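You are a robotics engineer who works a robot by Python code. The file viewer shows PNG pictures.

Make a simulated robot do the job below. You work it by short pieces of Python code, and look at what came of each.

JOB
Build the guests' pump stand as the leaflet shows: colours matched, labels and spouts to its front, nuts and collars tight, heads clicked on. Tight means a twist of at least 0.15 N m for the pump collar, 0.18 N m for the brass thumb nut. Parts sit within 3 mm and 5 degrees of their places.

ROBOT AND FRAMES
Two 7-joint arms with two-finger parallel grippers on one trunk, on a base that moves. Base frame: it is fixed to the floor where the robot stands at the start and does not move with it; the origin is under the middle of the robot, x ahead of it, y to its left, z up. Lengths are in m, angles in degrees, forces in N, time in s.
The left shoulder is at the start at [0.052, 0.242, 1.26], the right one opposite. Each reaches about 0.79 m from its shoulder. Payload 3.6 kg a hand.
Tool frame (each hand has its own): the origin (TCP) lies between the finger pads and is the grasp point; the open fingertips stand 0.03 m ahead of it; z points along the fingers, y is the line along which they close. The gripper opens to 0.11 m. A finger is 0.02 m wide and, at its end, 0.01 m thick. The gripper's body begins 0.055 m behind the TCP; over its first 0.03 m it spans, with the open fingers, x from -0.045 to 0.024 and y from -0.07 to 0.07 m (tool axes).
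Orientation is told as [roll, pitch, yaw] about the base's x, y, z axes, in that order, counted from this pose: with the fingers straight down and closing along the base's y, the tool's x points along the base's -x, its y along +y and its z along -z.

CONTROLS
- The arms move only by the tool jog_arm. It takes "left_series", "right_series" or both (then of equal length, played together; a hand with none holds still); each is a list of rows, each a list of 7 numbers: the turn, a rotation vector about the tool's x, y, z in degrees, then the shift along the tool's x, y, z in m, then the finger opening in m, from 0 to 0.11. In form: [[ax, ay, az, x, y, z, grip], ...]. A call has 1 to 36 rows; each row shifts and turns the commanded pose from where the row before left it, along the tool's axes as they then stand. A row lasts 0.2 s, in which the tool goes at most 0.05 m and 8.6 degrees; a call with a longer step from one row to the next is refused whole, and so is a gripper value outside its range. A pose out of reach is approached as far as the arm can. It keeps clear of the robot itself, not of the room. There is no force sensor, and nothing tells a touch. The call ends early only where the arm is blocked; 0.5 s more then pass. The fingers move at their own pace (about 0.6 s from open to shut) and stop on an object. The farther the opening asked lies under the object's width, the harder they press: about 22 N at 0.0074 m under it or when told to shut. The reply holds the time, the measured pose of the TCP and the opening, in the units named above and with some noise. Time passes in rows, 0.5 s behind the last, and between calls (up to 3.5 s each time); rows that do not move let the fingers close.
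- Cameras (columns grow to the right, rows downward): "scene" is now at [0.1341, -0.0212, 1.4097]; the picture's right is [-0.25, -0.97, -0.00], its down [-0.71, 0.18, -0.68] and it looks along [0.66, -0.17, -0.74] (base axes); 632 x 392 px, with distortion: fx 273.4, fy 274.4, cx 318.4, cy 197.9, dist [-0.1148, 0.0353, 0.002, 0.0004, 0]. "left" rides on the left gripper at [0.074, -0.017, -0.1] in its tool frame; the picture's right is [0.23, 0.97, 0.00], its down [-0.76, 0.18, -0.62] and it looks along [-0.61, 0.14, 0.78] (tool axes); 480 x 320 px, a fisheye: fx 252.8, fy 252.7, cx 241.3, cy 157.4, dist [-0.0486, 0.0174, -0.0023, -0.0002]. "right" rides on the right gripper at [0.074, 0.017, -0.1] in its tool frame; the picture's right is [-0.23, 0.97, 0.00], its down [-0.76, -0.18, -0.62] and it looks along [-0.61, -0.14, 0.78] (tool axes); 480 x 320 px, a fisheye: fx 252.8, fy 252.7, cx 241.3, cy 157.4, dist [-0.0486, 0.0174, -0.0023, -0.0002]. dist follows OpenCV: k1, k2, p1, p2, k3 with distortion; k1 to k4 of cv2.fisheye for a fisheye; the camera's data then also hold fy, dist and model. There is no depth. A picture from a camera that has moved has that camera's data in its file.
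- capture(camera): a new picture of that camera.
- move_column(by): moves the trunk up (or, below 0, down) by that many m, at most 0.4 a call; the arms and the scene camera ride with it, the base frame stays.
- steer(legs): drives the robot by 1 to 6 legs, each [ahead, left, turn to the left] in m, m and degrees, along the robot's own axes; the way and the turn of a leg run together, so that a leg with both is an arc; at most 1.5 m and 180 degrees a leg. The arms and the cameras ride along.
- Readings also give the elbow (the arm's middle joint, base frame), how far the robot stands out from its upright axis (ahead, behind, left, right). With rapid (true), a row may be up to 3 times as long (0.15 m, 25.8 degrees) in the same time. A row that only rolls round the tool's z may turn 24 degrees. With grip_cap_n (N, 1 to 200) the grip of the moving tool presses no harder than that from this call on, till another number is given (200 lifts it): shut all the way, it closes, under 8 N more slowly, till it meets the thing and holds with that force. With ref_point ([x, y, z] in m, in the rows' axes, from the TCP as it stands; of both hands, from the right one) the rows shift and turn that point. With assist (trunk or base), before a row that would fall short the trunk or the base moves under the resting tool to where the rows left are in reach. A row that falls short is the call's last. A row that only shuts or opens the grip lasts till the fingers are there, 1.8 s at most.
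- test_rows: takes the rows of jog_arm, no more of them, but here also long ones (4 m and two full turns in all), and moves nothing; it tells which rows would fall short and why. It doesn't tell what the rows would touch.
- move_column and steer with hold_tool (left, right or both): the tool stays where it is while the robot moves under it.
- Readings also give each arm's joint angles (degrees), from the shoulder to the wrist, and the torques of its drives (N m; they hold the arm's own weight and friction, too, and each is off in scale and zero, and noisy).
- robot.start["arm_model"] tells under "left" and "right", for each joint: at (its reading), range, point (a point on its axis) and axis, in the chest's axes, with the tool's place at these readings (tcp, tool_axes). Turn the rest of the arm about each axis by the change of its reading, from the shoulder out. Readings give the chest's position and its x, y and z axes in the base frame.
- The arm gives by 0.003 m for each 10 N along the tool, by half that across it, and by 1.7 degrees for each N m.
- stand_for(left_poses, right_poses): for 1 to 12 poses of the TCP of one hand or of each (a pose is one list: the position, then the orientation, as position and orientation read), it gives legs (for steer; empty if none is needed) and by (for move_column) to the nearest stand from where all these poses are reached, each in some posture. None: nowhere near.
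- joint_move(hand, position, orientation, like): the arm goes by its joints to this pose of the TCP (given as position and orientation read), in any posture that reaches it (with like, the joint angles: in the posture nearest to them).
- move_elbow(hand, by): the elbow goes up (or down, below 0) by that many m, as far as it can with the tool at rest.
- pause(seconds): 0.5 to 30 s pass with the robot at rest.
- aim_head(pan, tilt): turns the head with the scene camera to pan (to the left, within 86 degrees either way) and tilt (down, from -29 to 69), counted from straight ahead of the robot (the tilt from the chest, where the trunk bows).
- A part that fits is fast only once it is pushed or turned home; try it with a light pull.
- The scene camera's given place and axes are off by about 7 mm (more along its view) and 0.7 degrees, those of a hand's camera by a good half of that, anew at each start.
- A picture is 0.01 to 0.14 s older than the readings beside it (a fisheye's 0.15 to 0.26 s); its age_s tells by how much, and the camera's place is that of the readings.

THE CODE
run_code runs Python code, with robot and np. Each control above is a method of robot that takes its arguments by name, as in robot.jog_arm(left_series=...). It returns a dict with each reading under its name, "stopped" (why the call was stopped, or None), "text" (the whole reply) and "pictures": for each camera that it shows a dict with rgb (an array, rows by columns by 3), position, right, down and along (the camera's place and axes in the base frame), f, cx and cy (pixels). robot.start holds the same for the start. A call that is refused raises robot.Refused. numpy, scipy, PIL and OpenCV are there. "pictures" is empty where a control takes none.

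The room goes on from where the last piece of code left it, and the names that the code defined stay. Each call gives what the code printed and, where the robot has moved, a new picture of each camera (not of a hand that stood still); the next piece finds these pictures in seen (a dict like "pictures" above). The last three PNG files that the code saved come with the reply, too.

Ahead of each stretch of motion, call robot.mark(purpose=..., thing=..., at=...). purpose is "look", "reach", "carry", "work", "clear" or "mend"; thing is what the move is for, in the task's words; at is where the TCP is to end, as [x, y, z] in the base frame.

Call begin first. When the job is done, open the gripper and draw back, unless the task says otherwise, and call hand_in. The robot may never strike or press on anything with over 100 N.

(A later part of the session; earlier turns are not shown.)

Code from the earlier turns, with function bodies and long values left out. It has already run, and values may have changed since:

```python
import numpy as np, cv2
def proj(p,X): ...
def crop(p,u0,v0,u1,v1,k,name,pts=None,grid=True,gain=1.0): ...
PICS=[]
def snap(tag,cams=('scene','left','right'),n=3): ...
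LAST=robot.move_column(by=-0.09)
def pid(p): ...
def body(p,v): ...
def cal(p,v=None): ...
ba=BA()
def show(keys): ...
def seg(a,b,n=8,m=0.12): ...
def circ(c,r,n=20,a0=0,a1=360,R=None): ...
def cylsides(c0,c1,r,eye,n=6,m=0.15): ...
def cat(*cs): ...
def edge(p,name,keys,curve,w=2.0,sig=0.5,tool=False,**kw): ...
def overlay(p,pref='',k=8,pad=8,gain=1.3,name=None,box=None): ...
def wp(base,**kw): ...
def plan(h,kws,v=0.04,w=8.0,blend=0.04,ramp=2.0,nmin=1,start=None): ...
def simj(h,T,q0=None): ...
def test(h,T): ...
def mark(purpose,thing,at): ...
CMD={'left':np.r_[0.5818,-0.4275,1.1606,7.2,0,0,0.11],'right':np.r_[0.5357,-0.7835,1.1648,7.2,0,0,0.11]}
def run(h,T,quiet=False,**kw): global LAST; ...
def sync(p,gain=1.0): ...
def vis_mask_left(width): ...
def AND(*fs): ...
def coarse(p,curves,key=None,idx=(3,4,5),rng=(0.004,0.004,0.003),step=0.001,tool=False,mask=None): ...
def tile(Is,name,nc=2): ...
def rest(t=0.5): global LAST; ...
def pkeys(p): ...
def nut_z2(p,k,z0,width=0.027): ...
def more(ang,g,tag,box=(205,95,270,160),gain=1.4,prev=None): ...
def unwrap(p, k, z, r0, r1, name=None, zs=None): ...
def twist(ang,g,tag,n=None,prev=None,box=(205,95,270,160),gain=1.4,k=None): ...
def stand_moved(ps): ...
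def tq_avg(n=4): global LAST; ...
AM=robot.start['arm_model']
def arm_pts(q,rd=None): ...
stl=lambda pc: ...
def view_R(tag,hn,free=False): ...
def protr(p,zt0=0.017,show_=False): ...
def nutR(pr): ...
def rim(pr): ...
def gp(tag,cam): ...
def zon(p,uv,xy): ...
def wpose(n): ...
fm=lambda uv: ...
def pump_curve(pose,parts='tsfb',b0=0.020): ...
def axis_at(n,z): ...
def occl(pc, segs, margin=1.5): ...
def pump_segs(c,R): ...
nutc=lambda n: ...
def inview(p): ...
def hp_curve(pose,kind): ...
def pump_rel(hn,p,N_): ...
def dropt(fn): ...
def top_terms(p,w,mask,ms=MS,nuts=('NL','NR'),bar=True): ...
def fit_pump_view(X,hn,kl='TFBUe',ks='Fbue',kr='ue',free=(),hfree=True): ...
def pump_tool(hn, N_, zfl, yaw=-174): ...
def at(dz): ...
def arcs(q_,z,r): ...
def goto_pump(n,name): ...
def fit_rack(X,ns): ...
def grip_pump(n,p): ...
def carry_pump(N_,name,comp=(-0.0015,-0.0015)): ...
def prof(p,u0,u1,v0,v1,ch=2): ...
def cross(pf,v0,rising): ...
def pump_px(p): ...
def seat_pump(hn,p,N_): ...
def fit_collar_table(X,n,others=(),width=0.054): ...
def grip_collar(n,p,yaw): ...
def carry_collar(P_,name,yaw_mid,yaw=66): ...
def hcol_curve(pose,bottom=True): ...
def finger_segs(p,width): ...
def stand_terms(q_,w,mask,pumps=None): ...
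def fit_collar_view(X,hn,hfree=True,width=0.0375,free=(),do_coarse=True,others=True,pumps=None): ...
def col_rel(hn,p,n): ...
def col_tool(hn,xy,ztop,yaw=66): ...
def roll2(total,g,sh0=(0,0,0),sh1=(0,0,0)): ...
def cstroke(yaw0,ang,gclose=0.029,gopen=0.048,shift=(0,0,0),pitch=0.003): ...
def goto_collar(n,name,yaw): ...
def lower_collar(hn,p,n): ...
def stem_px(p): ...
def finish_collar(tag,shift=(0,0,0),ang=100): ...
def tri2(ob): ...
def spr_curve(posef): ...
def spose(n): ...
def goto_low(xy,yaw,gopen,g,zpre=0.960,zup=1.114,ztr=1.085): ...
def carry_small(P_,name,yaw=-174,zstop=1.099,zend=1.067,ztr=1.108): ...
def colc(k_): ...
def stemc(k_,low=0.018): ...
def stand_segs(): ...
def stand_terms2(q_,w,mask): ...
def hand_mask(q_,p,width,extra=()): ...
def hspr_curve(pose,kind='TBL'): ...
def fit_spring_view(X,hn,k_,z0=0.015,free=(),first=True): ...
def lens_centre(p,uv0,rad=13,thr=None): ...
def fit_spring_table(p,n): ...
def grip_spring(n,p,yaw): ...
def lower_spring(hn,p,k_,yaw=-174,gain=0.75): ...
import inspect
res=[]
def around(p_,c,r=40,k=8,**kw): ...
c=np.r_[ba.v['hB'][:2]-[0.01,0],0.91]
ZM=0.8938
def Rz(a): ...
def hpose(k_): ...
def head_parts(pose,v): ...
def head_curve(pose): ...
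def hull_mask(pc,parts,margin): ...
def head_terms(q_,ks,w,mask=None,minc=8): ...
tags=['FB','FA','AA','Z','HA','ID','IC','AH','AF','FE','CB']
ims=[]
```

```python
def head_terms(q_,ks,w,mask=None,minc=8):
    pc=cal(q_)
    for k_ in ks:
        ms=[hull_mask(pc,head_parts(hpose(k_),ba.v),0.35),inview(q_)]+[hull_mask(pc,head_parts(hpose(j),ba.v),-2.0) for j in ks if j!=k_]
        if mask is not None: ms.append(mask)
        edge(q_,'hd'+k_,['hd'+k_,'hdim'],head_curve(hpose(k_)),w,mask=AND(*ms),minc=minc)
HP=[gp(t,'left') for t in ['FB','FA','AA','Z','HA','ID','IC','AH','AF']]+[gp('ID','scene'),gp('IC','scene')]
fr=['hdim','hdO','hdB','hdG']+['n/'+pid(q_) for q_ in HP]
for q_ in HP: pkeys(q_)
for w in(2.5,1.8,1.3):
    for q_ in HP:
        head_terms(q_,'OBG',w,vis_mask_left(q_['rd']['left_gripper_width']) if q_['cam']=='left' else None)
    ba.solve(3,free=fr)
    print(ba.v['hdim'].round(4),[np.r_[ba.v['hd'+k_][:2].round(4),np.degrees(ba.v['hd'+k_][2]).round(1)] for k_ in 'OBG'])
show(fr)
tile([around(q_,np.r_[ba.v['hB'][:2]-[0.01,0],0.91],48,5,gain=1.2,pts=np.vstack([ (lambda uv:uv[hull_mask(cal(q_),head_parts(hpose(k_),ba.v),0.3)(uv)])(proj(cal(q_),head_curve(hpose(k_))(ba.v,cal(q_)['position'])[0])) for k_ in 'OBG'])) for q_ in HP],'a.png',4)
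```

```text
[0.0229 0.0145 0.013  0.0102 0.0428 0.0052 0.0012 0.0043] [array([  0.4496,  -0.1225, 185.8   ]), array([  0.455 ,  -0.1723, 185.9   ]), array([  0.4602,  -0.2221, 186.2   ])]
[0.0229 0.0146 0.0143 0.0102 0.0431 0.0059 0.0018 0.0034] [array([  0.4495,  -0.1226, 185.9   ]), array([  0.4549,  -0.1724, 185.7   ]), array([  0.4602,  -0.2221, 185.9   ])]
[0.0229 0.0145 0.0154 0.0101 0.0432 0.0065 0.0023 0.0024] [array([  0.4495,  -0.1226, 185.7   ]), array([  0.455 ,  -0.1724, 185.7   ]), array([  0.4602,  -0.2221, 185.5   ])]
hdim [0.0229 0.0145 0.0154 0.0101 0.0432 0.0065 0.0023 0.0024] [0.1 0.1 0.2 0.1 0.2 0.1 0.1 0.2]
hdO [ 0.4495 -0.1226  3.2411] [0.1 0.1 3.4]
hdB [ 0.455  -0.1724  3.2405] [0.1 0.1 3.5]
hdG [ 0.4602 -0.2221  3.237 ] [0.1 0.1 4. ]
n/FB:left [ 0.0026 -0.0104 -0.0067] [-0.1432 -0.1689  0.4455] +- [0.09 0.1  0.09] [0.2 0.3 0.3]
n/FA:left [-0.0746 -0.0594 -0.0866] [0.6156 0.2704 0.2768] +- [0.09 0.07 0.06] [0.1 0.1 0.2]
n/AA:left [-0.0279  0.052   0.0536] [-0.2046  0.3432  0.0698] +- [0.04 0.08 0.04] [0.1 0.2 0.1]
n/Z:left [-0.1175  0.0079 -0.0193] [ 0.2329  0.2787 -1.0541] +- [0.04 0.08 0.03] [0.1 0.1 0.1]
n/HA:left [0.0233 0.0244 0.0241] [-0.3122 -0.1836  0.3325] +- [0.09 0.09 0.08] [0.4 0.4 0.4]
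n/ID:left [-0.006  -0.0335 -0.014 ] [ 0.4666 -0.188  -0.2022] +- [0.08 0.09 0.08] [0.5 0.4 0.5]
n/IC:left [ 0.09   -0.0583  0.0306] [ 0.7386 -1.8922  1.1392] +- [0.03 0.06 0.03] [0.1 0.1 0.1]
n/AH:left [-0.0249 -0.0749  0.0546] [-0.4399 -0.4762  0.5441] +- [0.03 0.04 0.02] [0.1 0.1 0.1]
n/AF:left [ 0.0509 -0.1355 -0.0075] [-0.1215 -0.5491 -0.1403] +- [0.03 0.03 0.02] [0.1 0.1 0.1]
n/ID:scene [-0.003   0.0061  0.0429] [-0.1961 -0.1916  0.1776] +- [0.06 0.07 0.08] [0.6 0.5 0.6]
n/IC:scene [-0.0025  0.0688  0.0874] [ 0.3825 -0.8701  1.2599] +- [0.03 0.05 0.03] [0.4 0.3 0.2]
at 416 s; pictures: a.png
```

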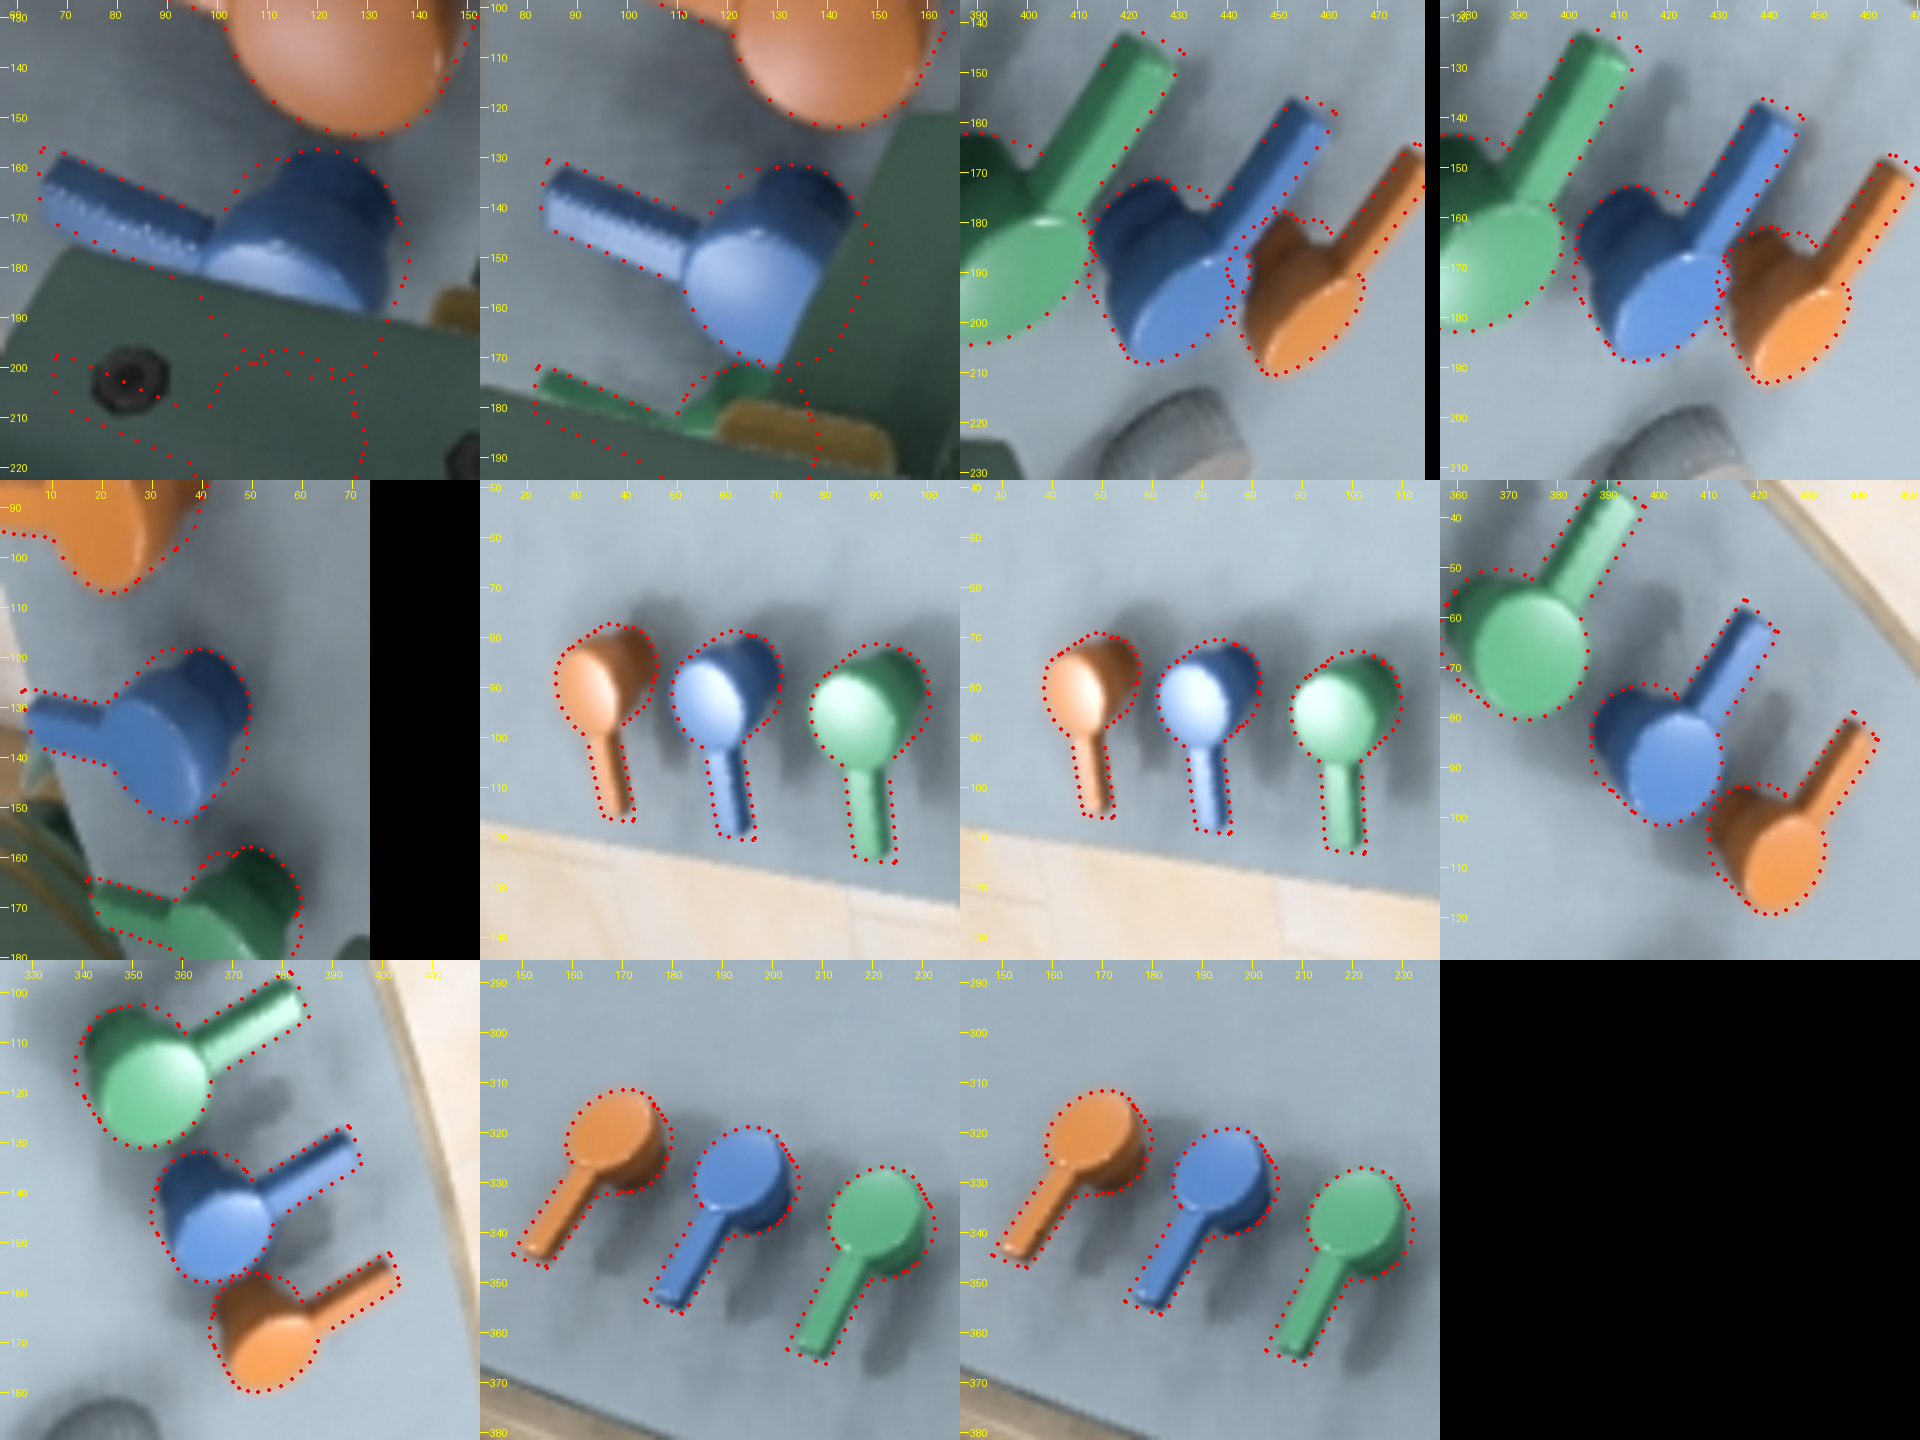

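```python
def sub_curve(curve,ok): 
    def f(v,eye):
        P_,T_=curve(v,eye); return P_[ok],T_[ok]
    return f
def sil_curve(pose,pc,extra=None):
    cv_=head_curve(pose); uv=proj(pc,cv_(ba.v,pc['position'])[0]); ok=hull_mask(pc,head_parts(pose,ba.v),0.3)(uv)
    if extra is not None: ok&=extra(uv)
    return sub_curve(cv_,ok),ok.sum()
def head_terms(q_,ks,w,mask=None,minc=8):
    pc=cal(q_)
    for k_ in ks:
        ms=[inview(q_)]+[hull_mask(pc,head_parts(hpose(j),ba.v),-2.0) for j in ks if j!=k_]
        if mask is not None: ms.append(mask)
        cv_,n=sil_curve(hpose(k_),pc,AND(*ms))
        if n>3: edge(q_,'hd'+k_,['hd'+k_,'hdim'],cv_,w,minc=minc)
ba.v['hdim'][:]=[0.023,0.014,0.012,0.010,0.0425,0.004,0.001,0.007]
for w in(2.0,1.5,1.3,1.3):
    for q_ in HP:
        head_terms(q_,'OBG',w,vis_mask_left(q_['rd']['left_gripper_width']) if q_['cam']=='left' else None)
    ba.solve(3,free=fr)
    print(ba.v['hdim'].round(4),[np.r_[ba.v['hd'+k_][:2].round(4),np.degrees(ba.v['hd'+k_][2]).round(1)] for k_ in 'OBG'])
show(fr)
tile([around(q_,np.r_[ba.v['hB'][:2]-[0.01,0],0.91],48,5,gain=1.2,pts=np.vstack([ (lambda uv:uv[hull_mask(cal(q_),head_parts(hpose(k_),ba.v),0.3)(uv)])(proj(cal(q_),head_curve(hpose(k_))(ba.v,cal(q_)['position'])[0])) for k_ in 'OBG'])) for q_ in HP],'a.png',4)
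```

```text
[0.0238 0.0137 0.0111 0.01   0.0413 0.0041 0.001  0.0069] [array([  0.4494,  -0.1226, 186.    ]), array([  0.4548,  -0.1724, 185.9   ]), array([  0.46  ,  -0.2222, 185.9   ])]
[0.0237 0.0137 0.0104 0.0101 0.0412 0.0042 0.0009 0.0069] [array([  0.4494,  -0.1226, 186.    ]), array([  0.4548,  -0.1724, 185.9   ]), array([  0.4599,  -0.2222, 186.    ])]
[0.0236 0.0138 0.0101 0.0101 0.0412 0.0042 0.0009 0.0069] [array([  0.4494,  -0.1226, 186.    ]), array([  0.4548,  -0.1724, 185.9   ]), array([  0.4599,  -0.2222, 186.    ])]
[0.0236 0.0138 0.0101 0.0101 0.0412 0.0042 0.0009 0.0069] [array([  0.4494,  -0.1226, 186.    ]), array([  0.4548,  -0.1724, 185.9   ]), array([  0.4599,  -0.2222, 186.    ])]
hdim [0.0236 0.0138 0.0101 0.0101 0.0412 0.0042 0.0009 0.0069] [0.1 0.  0.2 0.  0.1 0.1 0.1 0.2]
hdO [ 0.4494 -0.1226  3.2469] [0.1 0.1 2.8]
hdB [ 0.4548 -0.1724  3.2446] [0.1 0.1 3.1]
hdG [ 0.4599 -0.2222  3.2459] [0.1 0.1 3.3]
n/FB:left [ 0.035   0.0343 -0.035 ] [-0.1222 -0.3521  0.1873] +- [0.09 0.09 0.08] [0.1 0.3 0.3]
n/FA:left [-0.0997 -0.0788 -0.0901] [0.6391 0.2644 0.1567] +- [0.08 0.07 0.06] [0.1 0.1 0.2]
n/AA:left [ 0.0155 -0.0187  0.1168] [-0.3098  0.1058 -0.003 ] +- [0.04 0.08 0.04] [0.1 0.2 0.1]
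n/Z:left [-0.0778 -0.0435  0.0474] [ 0.1865  0.1535 -1.1713] +- [0.03 0.08 0.03] [0.1 0.1 0.1]
n/HA:left [-0.0142  0.0303  0.0122] [-0.3566  0.0957  0.5494] +- [0.08 0.09 0.08] [0.3 0.3 0.4]
n/ID:left [ 0.001  -0.0078  0.0159] [ 1.0757 -0.9366  0.3567] +- [0.08 0.09 0.07] [0.4 0.4 0.5]
n/IC:left [0.0911 0.0038 0.0176] [ 0.8361 -1.882   1.1771] +- [0.03 0.06 0.03] [0.1 0.1 0.1]
n/AH:left [-0.0419 -0.0797  0.0354] [-0.401  -0.4606  0.4924] +- [0.03 0.03 0.02] [0.1 0.1 0.1]
n/AF:left [ 0.0478 -0.1462 -0.0208] [-0.0924 -0.5298 -0.1961] +- [0.03 0.03 0.02] [0.1 0.1 0.1]
n/ID:scene [0.0091 0.0207 0.0086] [-0.054  -0.0004 -0.2095] +- [0.06 0.07 0.07] [0.5 0.5 0.6]
n/IC:scene [-0.0013  0.0758  0.0923] [ 0.4022 -0.8865  1.3056] +- [0.03 0.05 0.03] [0.4 0.3 0.2]
at 416 s; pictures: a.png
```

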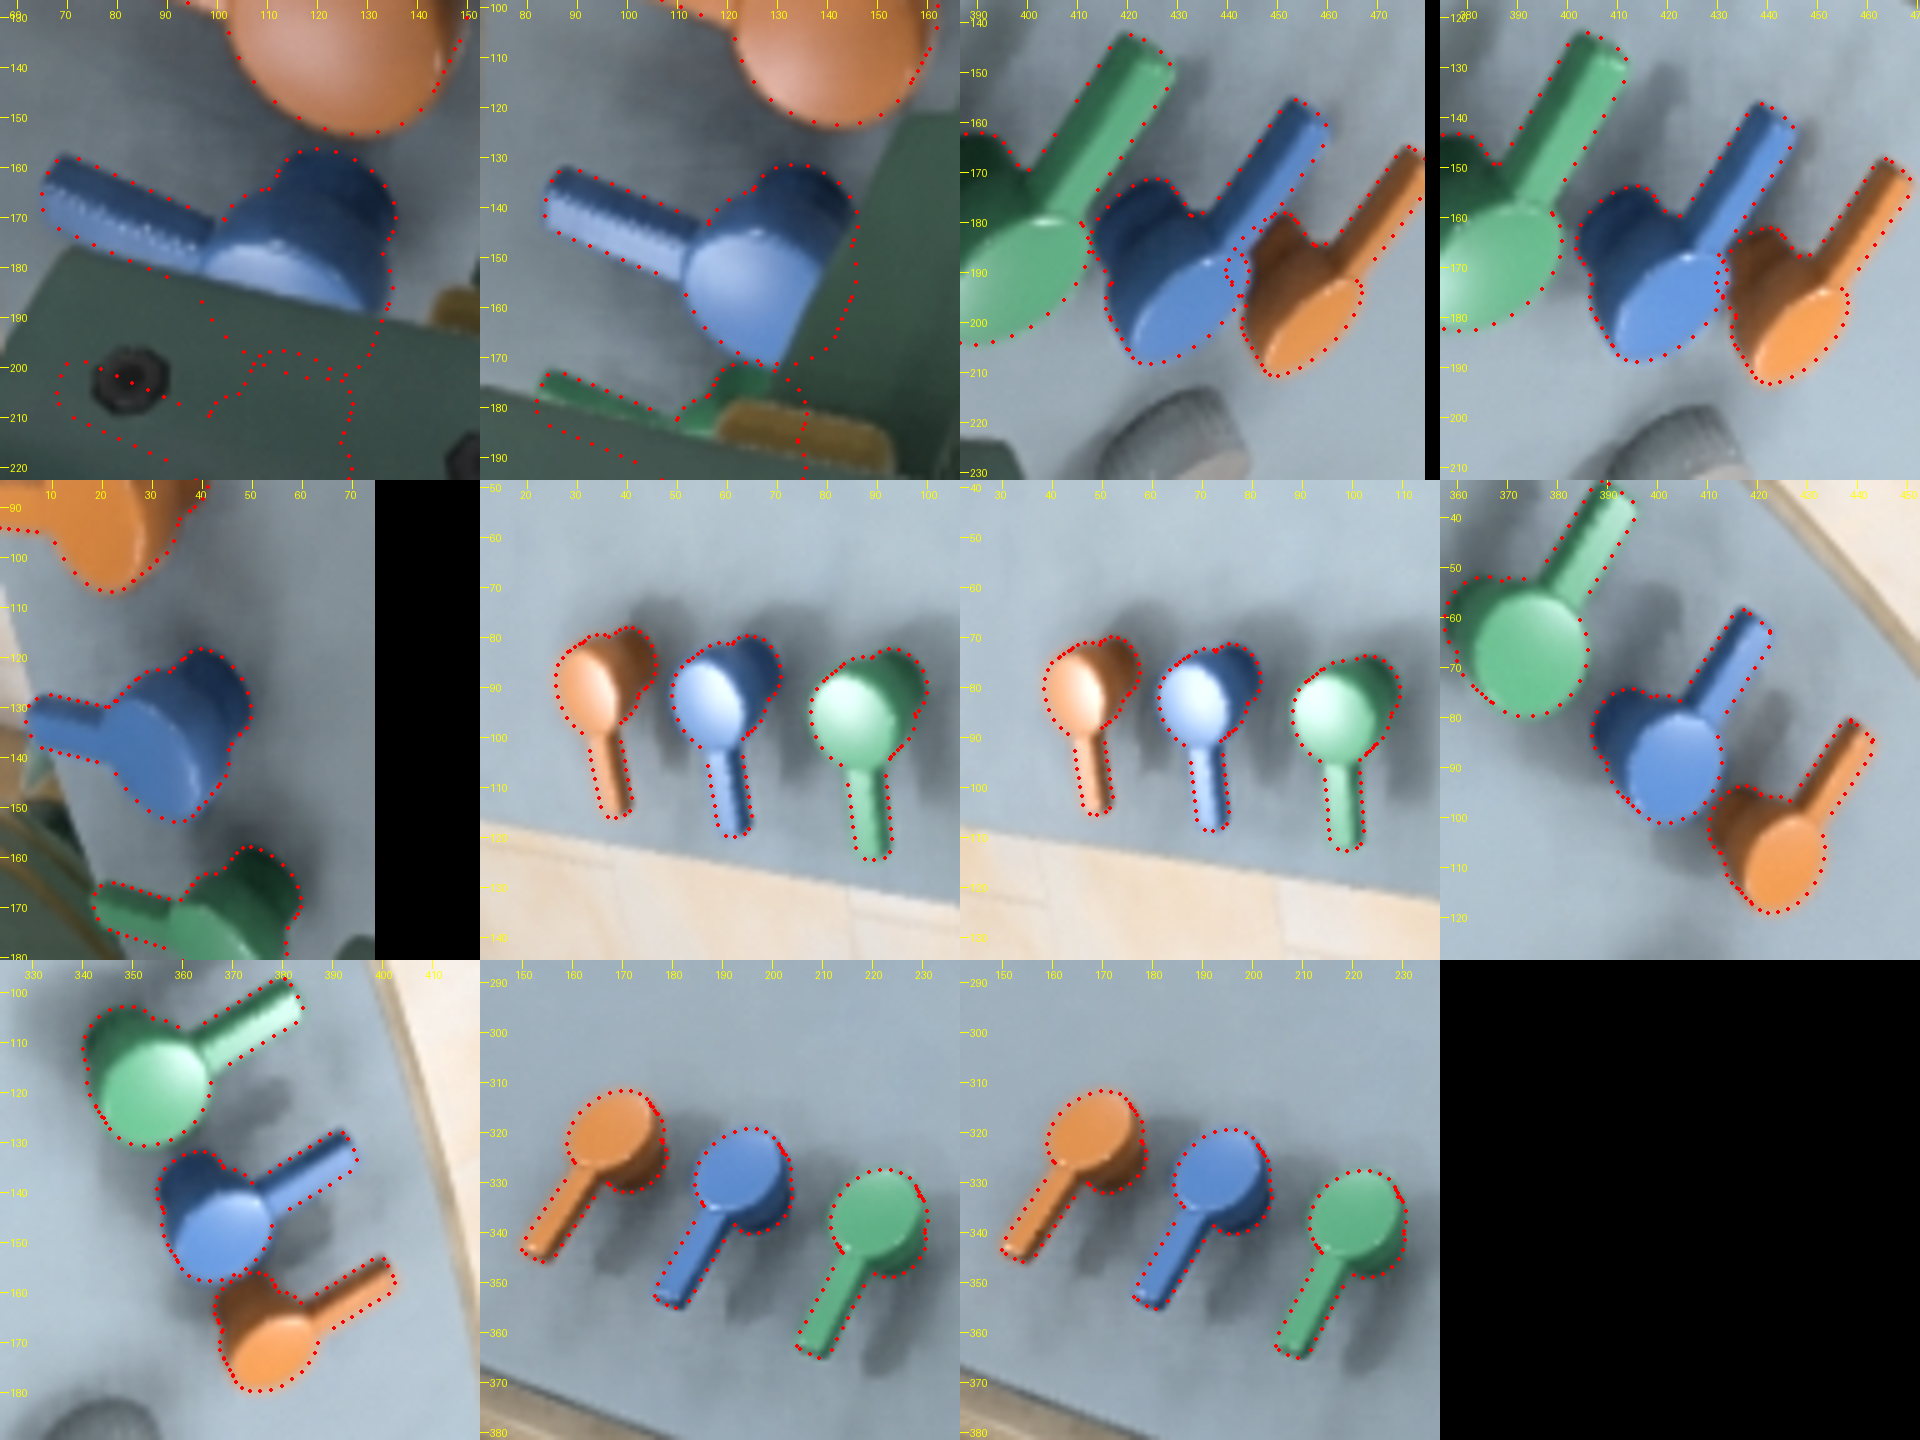

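```python
for k_ in 'GOB':
    T=goto_low(ba.v['hd'+k_][:2],-174,0.030,0.040,zpre=0.962,zup=1.108,ztr=1.075)
    qs,e=simj('left',np.vstack([T,wp(T[-1],z=0.928)])); print(k_,np.round(e,4) if np.ndim(e)==0 else np.max(e))
    print(qs[[0,len(qs)//2,-1]].round(0)); print(np.array([arm_pts(q)[3] for q in qs]).round(3)[::3])
print([ (j['range']) for j in AM['left']['joints']] if isinstance(AM['left'],dict) and 'joints' in AM['left'] else AM['left'])
```

```text
11 left hand would fall short: row 10 (row 10: joint 4 at its end (1 is at the shoulder); short by 0.011 m and 0.0 degrees; the last pose is in reach with the trunk moved by 0.05 m; with assist the robot looks for a place from which the rows are in reach) [  91.   60.  -96.  142.  110. -103.  -66.] [[0.365, 0.048, 1.145], [0.415, -0.033, 1.132], [0.464, -0.222, 1.116]]
[[   0.547   -0.394    1.069 -174.       0.03 ]
 [   0.547   -0.394    1.079 -174.       0.03 ]
 [   0.541   -0.383    1.104 -174.       0.031]
 [   0.523   -0.347    1.099 -174.       0.033]
 [   0.505   -0.311    1.092 -174.       0.035]
 [   0.486   -0.274    1.085 -174.       0.037]
 [   0.468   -0.238    1.078 -174.       0.039]
 [   0.46    -0.222    1.044 -174.       0.04 ]
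 [   0.46    -0.222    1.003 -174.       0.04 ]
 [   0.46    -0.222    0.972 -174.       0.04 ]
 [   0.46    -0.222    0.962 -174.       0.04 ]]
G 0.0087
[[ 115.   21.  -90.  114.  140. -108.  -54.]
 [ 119.   56.  -89.  139.  148. -114.  -60.]
 [  92.   60.  -96.  142.  110. -103.  -66.]]
[[ 0.497 -0.108  1.256]
 [ 0.466 -0.063  1.274]
 [ 0.376  0.035  1.241]
 [ 0.367  0.049  1.169]]
13 every row is in reach [ 94.  82. -99. 140. 109. -98. -92.] [[0.252, 0.084, 1.163], [0.33, 0.03, 1.144], [0.449, -0.122, 1.116]]
[[   0.547   -0.394    1.069 -174.       0.03 ]
 [   0.547   -0.394    1.08  -174.       0.03 ]
 [   0.542   -0.382    1.105 -174.       0.03 ]
 [   0.528   -0.342    1.102 -174.       0.032]
 [   0.514   -0.302    1.097 -174.       0.033]
 [   0.5     -0.263    1.092 -174.       0.035]
 [   0.485   -0.223    1.087 -174.       0.036]
 [   0.471   -0.183    1.082 -174.       0.038]
 [   0.457   -0.144    1.077 -174.       0.039]
 [   0.449   -0.123    1.047 -174.       0.04 ]
 [   0.449   -0.123    1.004 -174.       0.04 ]
 [   0.449   -0.123    0.973 -174.       0.04 ]
 [   0.449   -0.123    0.962 -174.       0.04 ]]
O 0.0001
[[ 115.   21.  -90.  114.  140. -108.  -54.]
 [ 119.   67.  -89.  137.  151. -120.  -68.]
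 [  95.   82.  -99.  140.  109.  -99.  -92.]]
[[ 0.497 -0.108  1.256]
 [ 0.464 -0.06   1.274]
 [ 0.369  0.039  1.24 ]
 [ 0.251  0.084  1.191]
 [ 0.248  0.084  1.171]]
12 every row is in reach [  96.   71. -101.  142.  109.  -99.  -79.] [[0.309, 0.072, 1.161], [0.374, 0.003, 1.142], [0.458, -0.172, 1.116]]
[[   0.547   -0.394    1.069 -174.       0.03 ]
 [   0.547   -0.394    1.08  -174.       0.03 ]
 [   0.542   -0.382    1.105 -174.       0.031]
 [   0.526   -0.344    1.101 -174.       0.032]
 [   0.51    -0.306    1.095 -174.       0.034]
 [   0.494   -0.268    1.089 -174.       0.036]
 [   0.478   -0.229    1.083 -174.       0.037]
 [   0.463   -0.191    1.078 -174.       0.039]
 [   0.455   -0.172    1.046 -174.       0.04 ]
 [   0.455   -0.172    1.004 -174.       0.04 ]
 [   0.455   -0.172    0.972 -174.       0.04 ]
 [   0.455   -0.172    0.962 -174.       0.04 ]]
B 0.0077
[[ 115.   21.  -90.  114.  140. -108.  -54.]
 [ 119.   57.  -89.  136.  149. -116.  -62.]
 [  96.   71. -101.  142.  109.  -99.  -79.]]
[[ 0.497 -0.108  1.256]
 [ 0.465 -0.061  1.274]
 [ 0.371  0.038  1.241]
 [ 0.307  0.073  1.186]
 [ 0.309  0.073  1.162]]
{'at': [127.94, 10.98, -97.8, 88.86, 157.39, -109.38, 110.89], 'range': [[-66.0, 170.0], [-23.0, 147.0], [-147.0, 147.0], [2.0, 144.0], [-164.0, 164.0], [-164.0, 164.0], [-172.0, 172.0]], 'point': [[0.0195, 0.1739, 0.0002], [0.0195, 0.2419, 0.0002], [0.0919, 0.2597, 0.0567], [0.2677, 0.273, 0.1889], [0.313, 0.1898, 0.2084], [0.3615, 0.0002, 0.2126], [0.3664, 0.0001, 0.1578]], 'axis': [[0.0, -1.0, 0.0002], [-0.6152, 0.0001, 0.7884], [-0.774, -0.1906, -0.6039], [0.5891, 0.1331, -0.797], [-0.2476, 0.9686, -0.0212], [-0.8508, 0.3082, 0.4256], [-0.0896, 0.0003, 0.996]], 'slides': [False, False, False, False, False, False, False], 'tcp': [0.3785, 0.0001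, 0.0234], 'tool_axes': [[-0.996, -0.0009, -0.0896], [-0.0009, 1.0, -0.0004], [0.0896, -0.0003, -0.996]]}
at 416 s; pictures: scene
```

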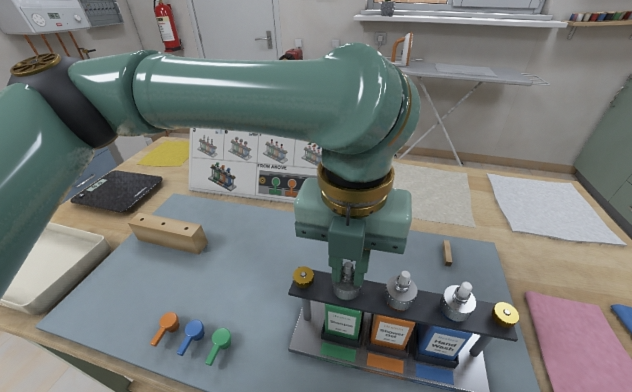

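```python
print(LAST['text'])
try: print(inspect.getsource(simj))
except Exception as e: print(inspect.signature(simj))
print(robot.start['text'][:1500] if 'text' in robot.start else robot.start.keys())
```

```text
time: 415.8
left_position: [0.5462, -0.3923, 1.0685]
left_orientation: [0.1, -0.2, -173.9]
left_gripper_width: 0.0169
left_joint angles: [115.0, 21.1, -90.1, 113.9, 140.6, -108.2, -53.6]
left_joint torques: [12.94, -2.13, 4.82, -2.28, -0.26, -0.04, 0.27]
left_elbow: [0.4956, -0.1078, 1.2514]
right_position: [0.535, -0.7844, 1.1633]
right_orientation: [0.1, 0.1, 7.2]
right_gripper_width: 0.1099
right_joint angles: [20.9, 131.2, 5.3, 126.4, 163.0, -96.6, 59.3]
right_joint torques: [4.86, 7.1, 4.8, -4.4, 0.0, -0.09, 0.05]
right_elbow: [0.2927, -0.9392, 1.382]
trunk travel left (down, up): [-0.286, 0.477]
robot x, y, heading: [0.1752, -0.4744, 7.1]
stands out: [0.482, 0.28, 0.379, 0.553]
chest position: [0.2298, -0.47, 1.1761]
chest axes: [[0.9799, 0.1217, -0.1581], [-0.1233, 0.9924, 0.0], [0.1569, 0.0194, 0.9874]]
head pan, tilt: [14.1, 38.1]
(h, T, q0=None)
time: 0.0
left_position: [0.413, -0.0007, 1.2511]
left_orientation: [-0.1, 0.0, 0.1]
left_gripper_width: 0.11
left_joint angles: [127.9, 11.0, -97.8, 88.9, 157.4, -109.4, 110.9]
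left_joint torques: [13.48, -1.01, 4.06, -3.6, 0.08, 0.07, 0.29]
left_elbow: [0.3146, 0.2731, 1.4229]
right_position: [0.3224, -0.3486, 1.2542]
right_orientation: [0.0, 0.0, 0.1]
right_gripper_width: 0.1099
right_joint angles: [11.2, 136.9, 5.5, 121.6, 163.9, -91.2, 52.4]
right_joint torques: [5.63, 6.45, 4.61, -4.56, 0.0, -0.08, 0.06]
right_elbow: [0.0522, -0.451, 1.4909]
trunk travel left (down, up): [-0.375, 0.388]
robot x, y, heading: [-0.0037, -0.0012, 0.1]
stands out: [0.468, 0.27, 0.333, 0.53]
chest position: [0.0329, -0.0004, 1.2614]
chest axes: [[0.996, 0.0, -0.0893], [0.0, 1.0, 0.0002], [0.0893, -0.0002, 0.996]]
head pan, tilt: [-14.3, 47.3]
at 416 s; pictures: none, as the robot has not moved
```

```python
c0=CMD['left'].copy(); p0=np.array(LAST['left_position']); r0=np.array(LAST['right_position'])
mark('clear','third spring',[c0[0],c0[1],c0[2]+0.06])
run('left',wp(c0,g=0.032)[None] if np.ndim(wp(c0,g=0.032))==1 else wp(c0,g=0.032))
LAST=robot.move_column(by=0.06); print(LAST['text'])
d=np.array(LAST['left_position'])-p0; print(d, np.array(LAST['right_position'])-r0)
CMD['left'][:3]=LAST['left_position']; CMD['right'][:3]=LAST['right_position']
T=plan('left',[dict(p=[*ba.v['hdG'][:2],1.085],g=0.040),dict(z=0.962)],v=0.044,blend=0.03)
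print(len(T),test('left',T)); print(T[:,[0,1,2,3,6]].round(3))
qs,e=simj('left',np.vstack([T,wp(T[-1],z=0.928)])); print(np.max(e)); print(qs.round(0)); print(np.array([arm_pts(q)[3] for q in qs]).round(3)[::3])
```

```text
t416.3 left cmd [ 0.5467 -0.3937  1.0691] [-174.    0.    0.] err mm [ 0.5  0.1 -1. ] deg [-0.1  0.2  0.1] w 0.0317 stop None
    q [115.0, 21.1, -90.1, 113.9, 140.5, -108.2, -53.6] tq [12.53, -2.92, 4.82, -1.95, 0.04, 0.07, 0.26] chest z 1.1761 elb [0.4956, -0.1078, 1.2514]
time: 417.6
left_position: [0.5468, -0.3942, 1.1278]
left_orientation: [0.0, -0.3, -173.9]
left_gripper_width: 0.0317
left_joint angles: [113.5, 20.8, -91.9, 110.4, 140.8, -107.2, -57.7]
left_joint torques: [13.85, -1.82, 5.22, -1.66, 0.11, -0.1, 0.28]
left_elbow: [0.4771, -0.1121, 1.3194]
right_position: [0.5377, -0.7838, 1.2223]
right_orientation: [0.2, 0.3, 7.3]
right_gripper_width: 0.1099
right_joint angles: [14.4, 136.8, 4.2, 123.1, 164.1, -91.3, 52.3]
right_joint torques: [6.13, 7.1, 4.78, -4.97, 0.1, -0.15, 0.08]
right_elbow: [0.2828, -0.9201, 1.4582]
trunk travel left (down, up): [-0.346, 0.417]
robot x, y, heading: [0.1752, -0.4744, 7.1]
stands out: [0.483, 0.28, 0.379, 0.531]
chest position: [0.2136, -0.4731, 1.2314]
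chest axes: [[0.9862, 0.1226, -0.1112], [-0.1233, 0.9924, 0.0005], [0.1104, 0.0132, 0.9938]]
head pan, tilt: [14.1, 38.1]
[ 0.0006 -0.0019  0.0593] [0.0027 0.0006 0.059 ]
10 every row is in reach
[[   0.543   -0.386    1.126 -174.       0.032]
 [   0.53    -0.36     1.119 -174.       0.034]
 [   0.513   -0.326    1.111 -174.       0.035]
 [   0.495   -0.292    1.102 -174.       0.037]
 [   0.478   -0.258    1.094 -174.       0.038]
 [   0.463   -0.228    1.078 -174.       0.04 ]
 [   0.46    -0.222    1.04  -174.       0.04 ]
 [   0.46    -0.222    1.001 -174.       0.04 ]
 [   0.46    -0.222    0.972 -174.       0.04 ]
 [   0.46    -0.222    0.962 -174.       0.04 ]]
0.00013217919459118722
[[ 113.   22.  -92.  112.  140. -107.  -58.]
 [ 113.   28.  -92.  118.  140. -107.  -58.]
 [ 112.   35.  -93.  124.  138. -107.  -58.]
 [ 112.   43.  -93.  130.  138. -107.  -59.]
 [ 111.   51.  -93.  136.  137. -108.  -62.]
 [ 108.   59.  -94.  140.  134. -109.  -65.]
 [ 101.   60.  -95.  141.  124. -106.  -67.]
 [  94.   60.  -97.  140.  114. -103.  -68.]
 [  89.   59.  -98.  139.  107. -100.  -70.]
 [  88.   59.  -99.  138.  105.  -99.  -70.]
 [  82.   58. -100.  136.   97.  -96.  -72.]]
[[ 0.476 -0.104  1.316]
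 [ 0.419 -0.013  1.294]
 [ 0.35   0.046  1.242]
 [ 0.352  0.043  1.197]]
at 418 s; pictures: scene, right, left
```

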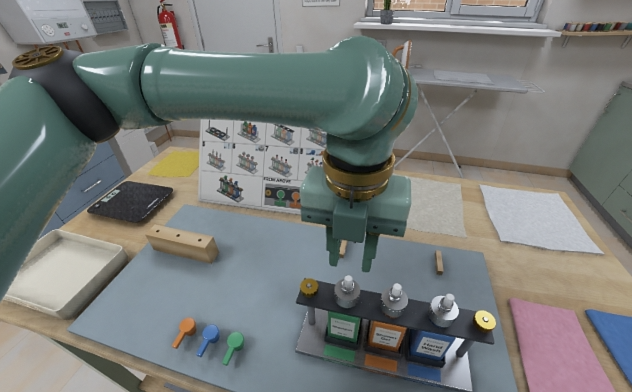

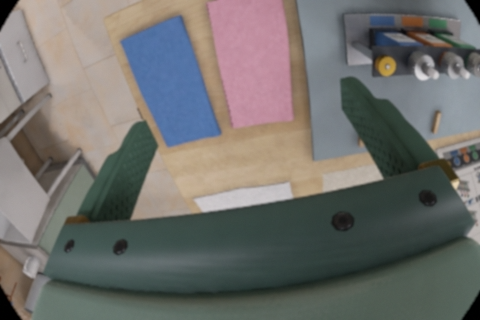

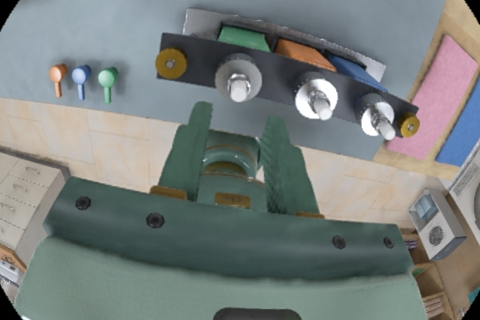

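```python
JA=snap('JA',('scene','left','right'),3)
mark('reach','green head',[*ba.v['hdG'][:2],0.928])
run('left',T); rest()
JB=snap('JB',('scene','left'),3)
def fit_head_table(p,k_,others):
    pkeys(p); wd=p['rd']['left_gripper_width']; vm=vis_mask_left(wd)
    cs=[sil_curve(hpose(j),cal(p),AND(vm,inview(p)))[0] for j in others]
    coarse(p,cs,rng=(0.003,0.003,0.002),step=0.001)
    for w in(2.0,1.3):
        head_terms(p,others,w,vm); ba.solve(3,free=['n/'+pid(p)])
    show(['n/'+pid(p)]); t,R=body(p,ba.v); c,Rh=hpose(k_)(ba.v); print('head top in tool',(R.T@(c-t)*1000).round(1))
    return overlay(p,'hd',6,box=(90,50,390,200),gain=1.2)
im=fit_head_table(JB['left'],'G','GBO')
tile([im,crop(JA['left'],200,45,410,150,8,None,gain=1.1)],'a.png',1)
```

```text
t420.2 left cmd [ 0.4599 -0.2222  0.962 ] [-174.    0.    0.] err mm [-0.7  1.5 -0.1] deg [0.1 0.2 0.1] w 0.0398 stop None
    q [87.1, 59.3, -98.5, 138.5, 105.2, -99.6, -69.9] tq [8.93, -2.81, 3.6, 1.24, 0.01, 0.02, 0.28] chest z 1.2308 elb [0.3515, 0.0464, 1.1964]
t420.7 left cmd [ 0.4599 -0.2222  0.962 ] [-174.    0.    0.] err mm [-0.6  1.4  0.1] deg [0.  0.  0.1] w 0.0398 stop None
    q [87.1, 59.3, -98.5, 138.5, 105.2, -99.6, -69.9] tq [9.38, -2.39, 3.3, 1.3, 0.05, 0.02, 0.26] chest z 1.2307 elb [0.3515, 0.0464, 1.1964]
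coarse n/JB:left [ 0. -1.  0.]
n/JB:left [-0.0148  0.0274  0.0244] [ 0.1017 -0.9907 -0.1008] +- [0.09 0.1  0.07] [0.1 0.1 0.2]
head top in tool [ 0.3  1.2 44.5]
at 421 s; pictures: scene, left, a.png
```

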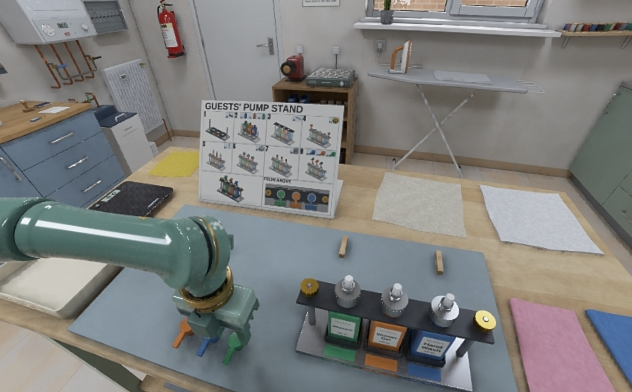

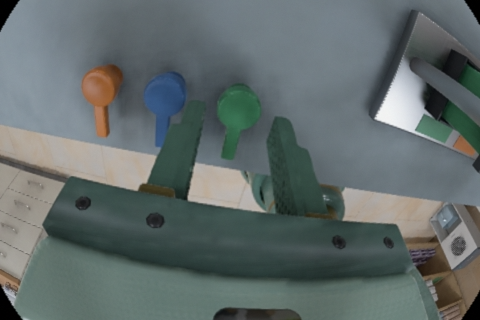

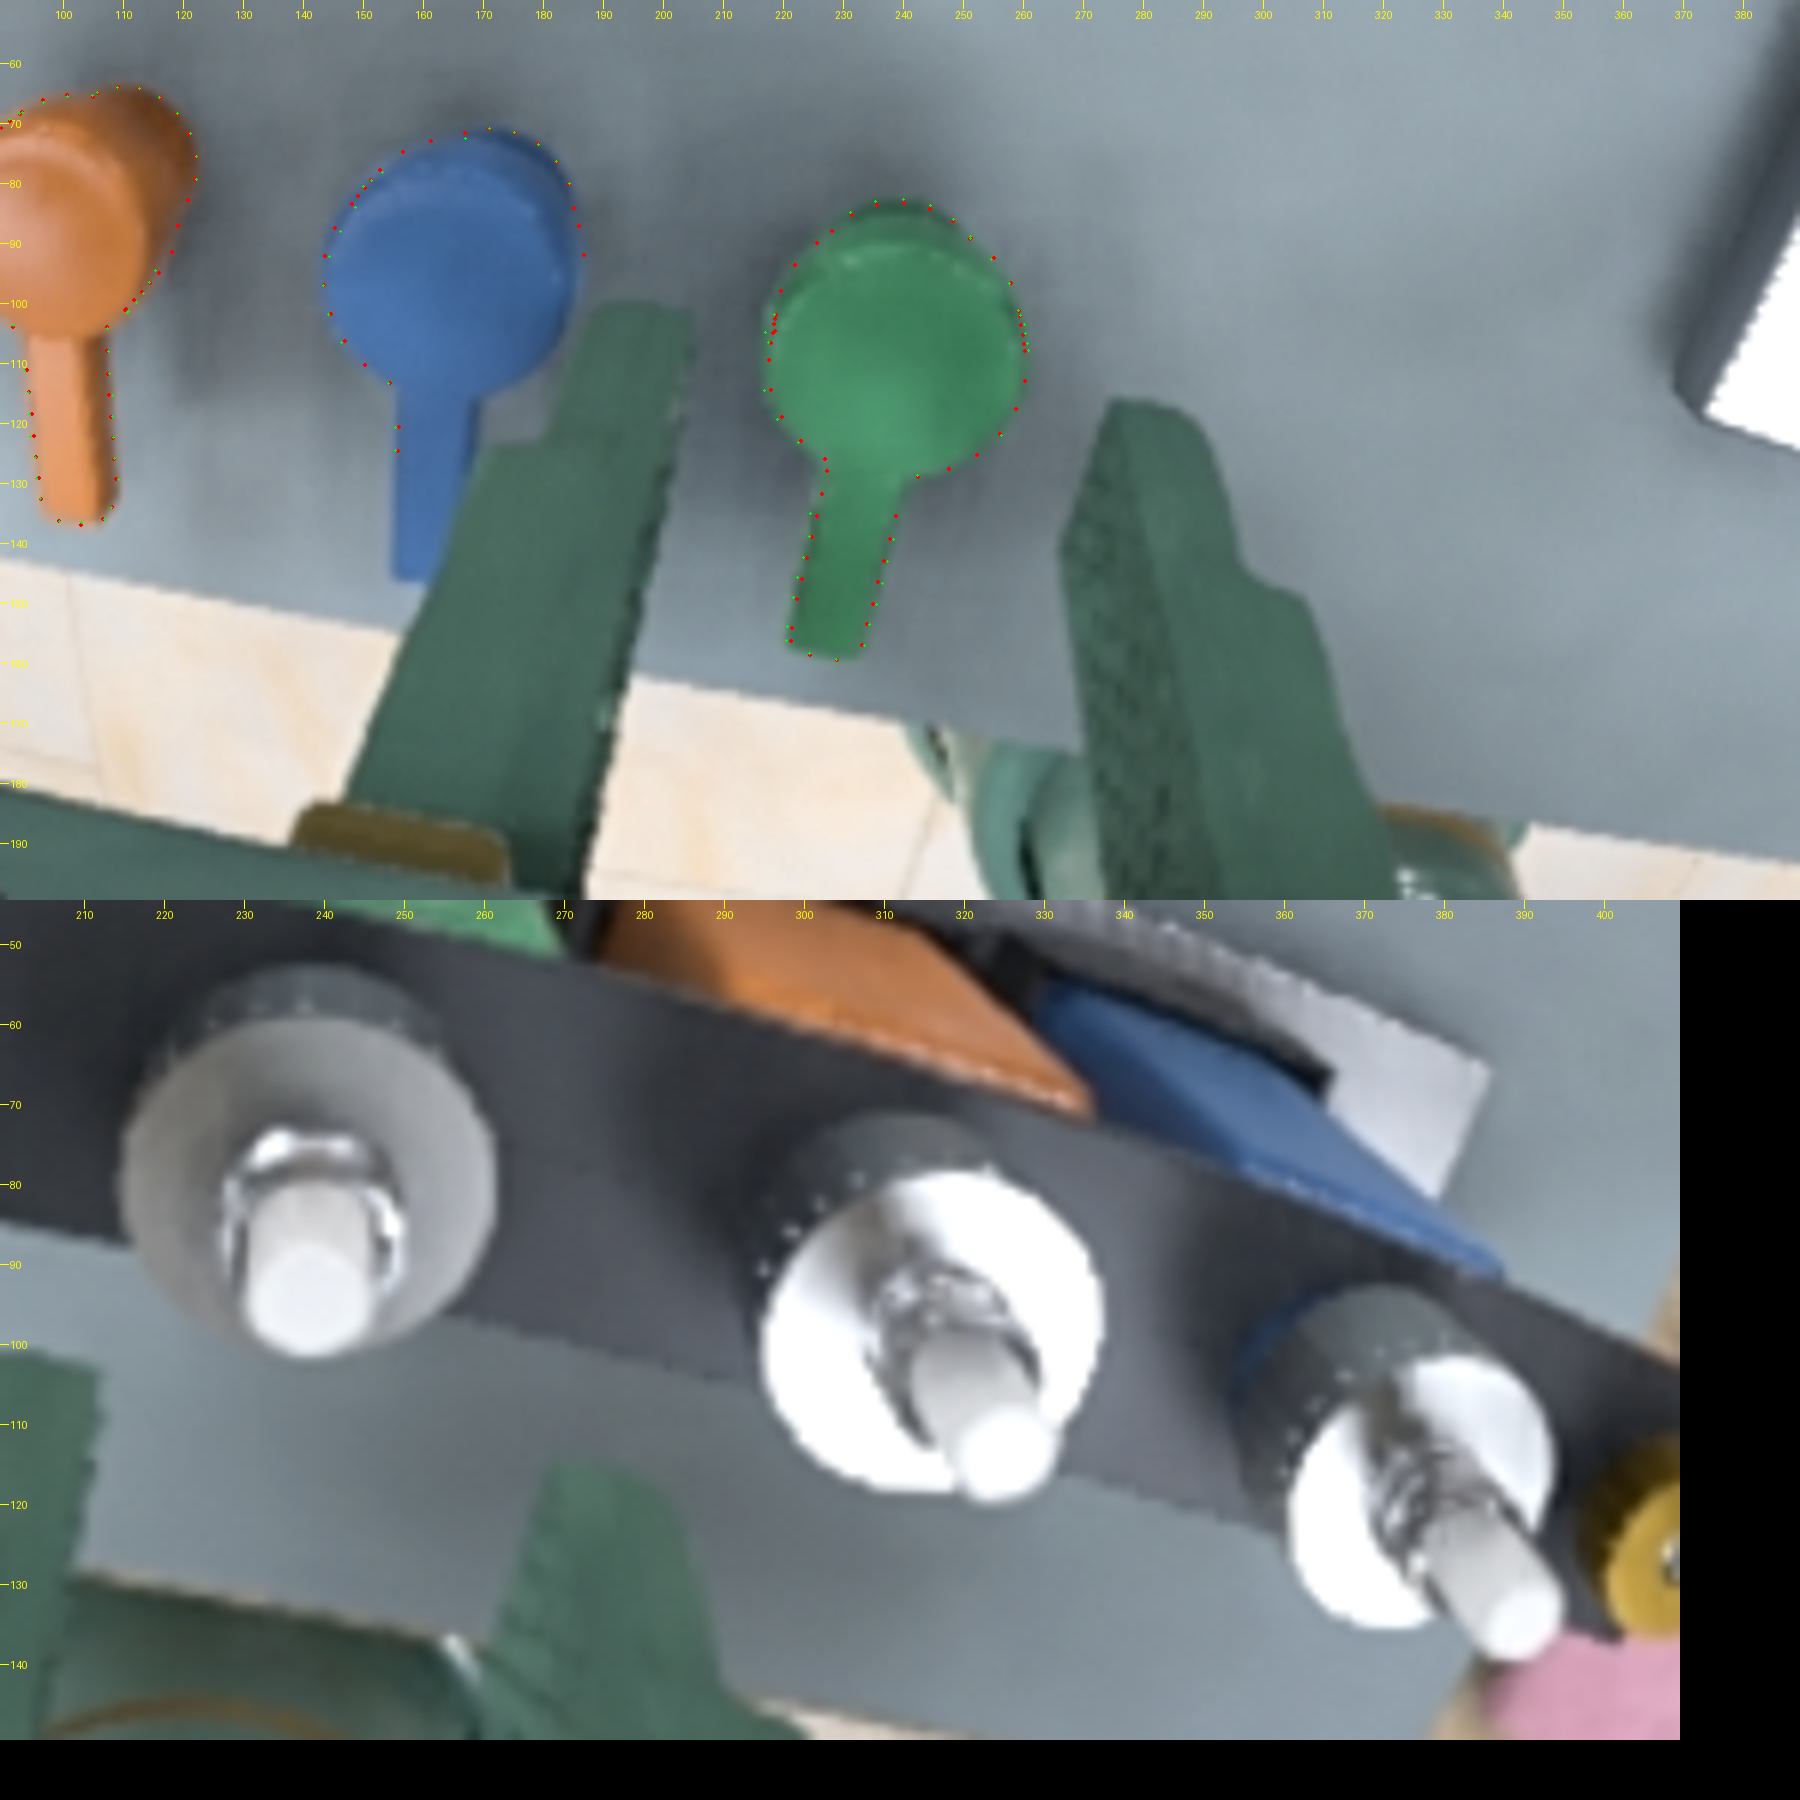

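```python
def grip_head(k_,p):
    sync(p,0.7); c_=ba.v['hd'+k_]
    T=plan('left',[dict(p=[c_[0],c_[1],0.945],yaw=-174,pitch=0,roll=0),dict(z=0.9285,g=0.037)],v=0.015,blend=0.008)
    T=np.vstack([T,wp(T[-1],g=0.019)]); run('left',T)
grip_head('G',JB['left'])
JC=snap('JC',('left',),3); zg=LAST['left_position'][2]
tile([crop(JC['left'],180,80,300,210,8,None,gain=1.5)],'a.png',1)
T=plan('left',[dict(z=0.985),dict(p=[0.468,-0.240,1.075]),dict(p=[0.49,-0.285,1.112]),dict(p=[*ba.v['TG'][:2],1.118]),dict(z=1.105)],v=0.042,blend=0.03)
print(len(T),test('left',T)); print(T[:,:3].round(3)); qs,e=simj('left',T); print(np.max(e),qs[:,3].round(0))
```

```text
sync mm [-0.3  1.1 -0.2] deg(y,p,r) [ 0.17 -0.08 -0.04]
t422.5 left cmd [ 0.4599 -0.2222  0.9285] [-174.    0.    0.] err mm [-1.6 -0.5  0.9] deg [0.1 0.3 0.1] w 0.0275 stop None
    q [81.9, 58.1, -99.7, 135.9, 98.2, -96.7, -71.4] tq [8.75, -2.22, 3.78, 1.82, 0.0, 0.04, 0.23] chest z 1.2307 elb [0.35, 0.0408, 1.176]
11 every row is in reach
[[ 0.46  -0.222  0.938]
 [ 0.46  -0.222  0.966]
 [ 0.462 -0.226  1.003]
 [ 0.465 -0.233  1.04 ]
 [ 0.471 -0.246  1.075]
 [ 0.483 -0.271  1.1  ]
 [ 0.499 -0.302  1.112]
 [ 0.517 -0.335  1.115]
 [ 0.535 -0.368  1.117]
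 [ 0.548 -0.393  1.114]
 [ 0.548 -0.394  1.105]]
0.00016541886435359667 [137. 138. 140. 140. 138. 134. 128. 123. 116. 111. 111.]
at 423 s; pictures: scene, left, a.png
```

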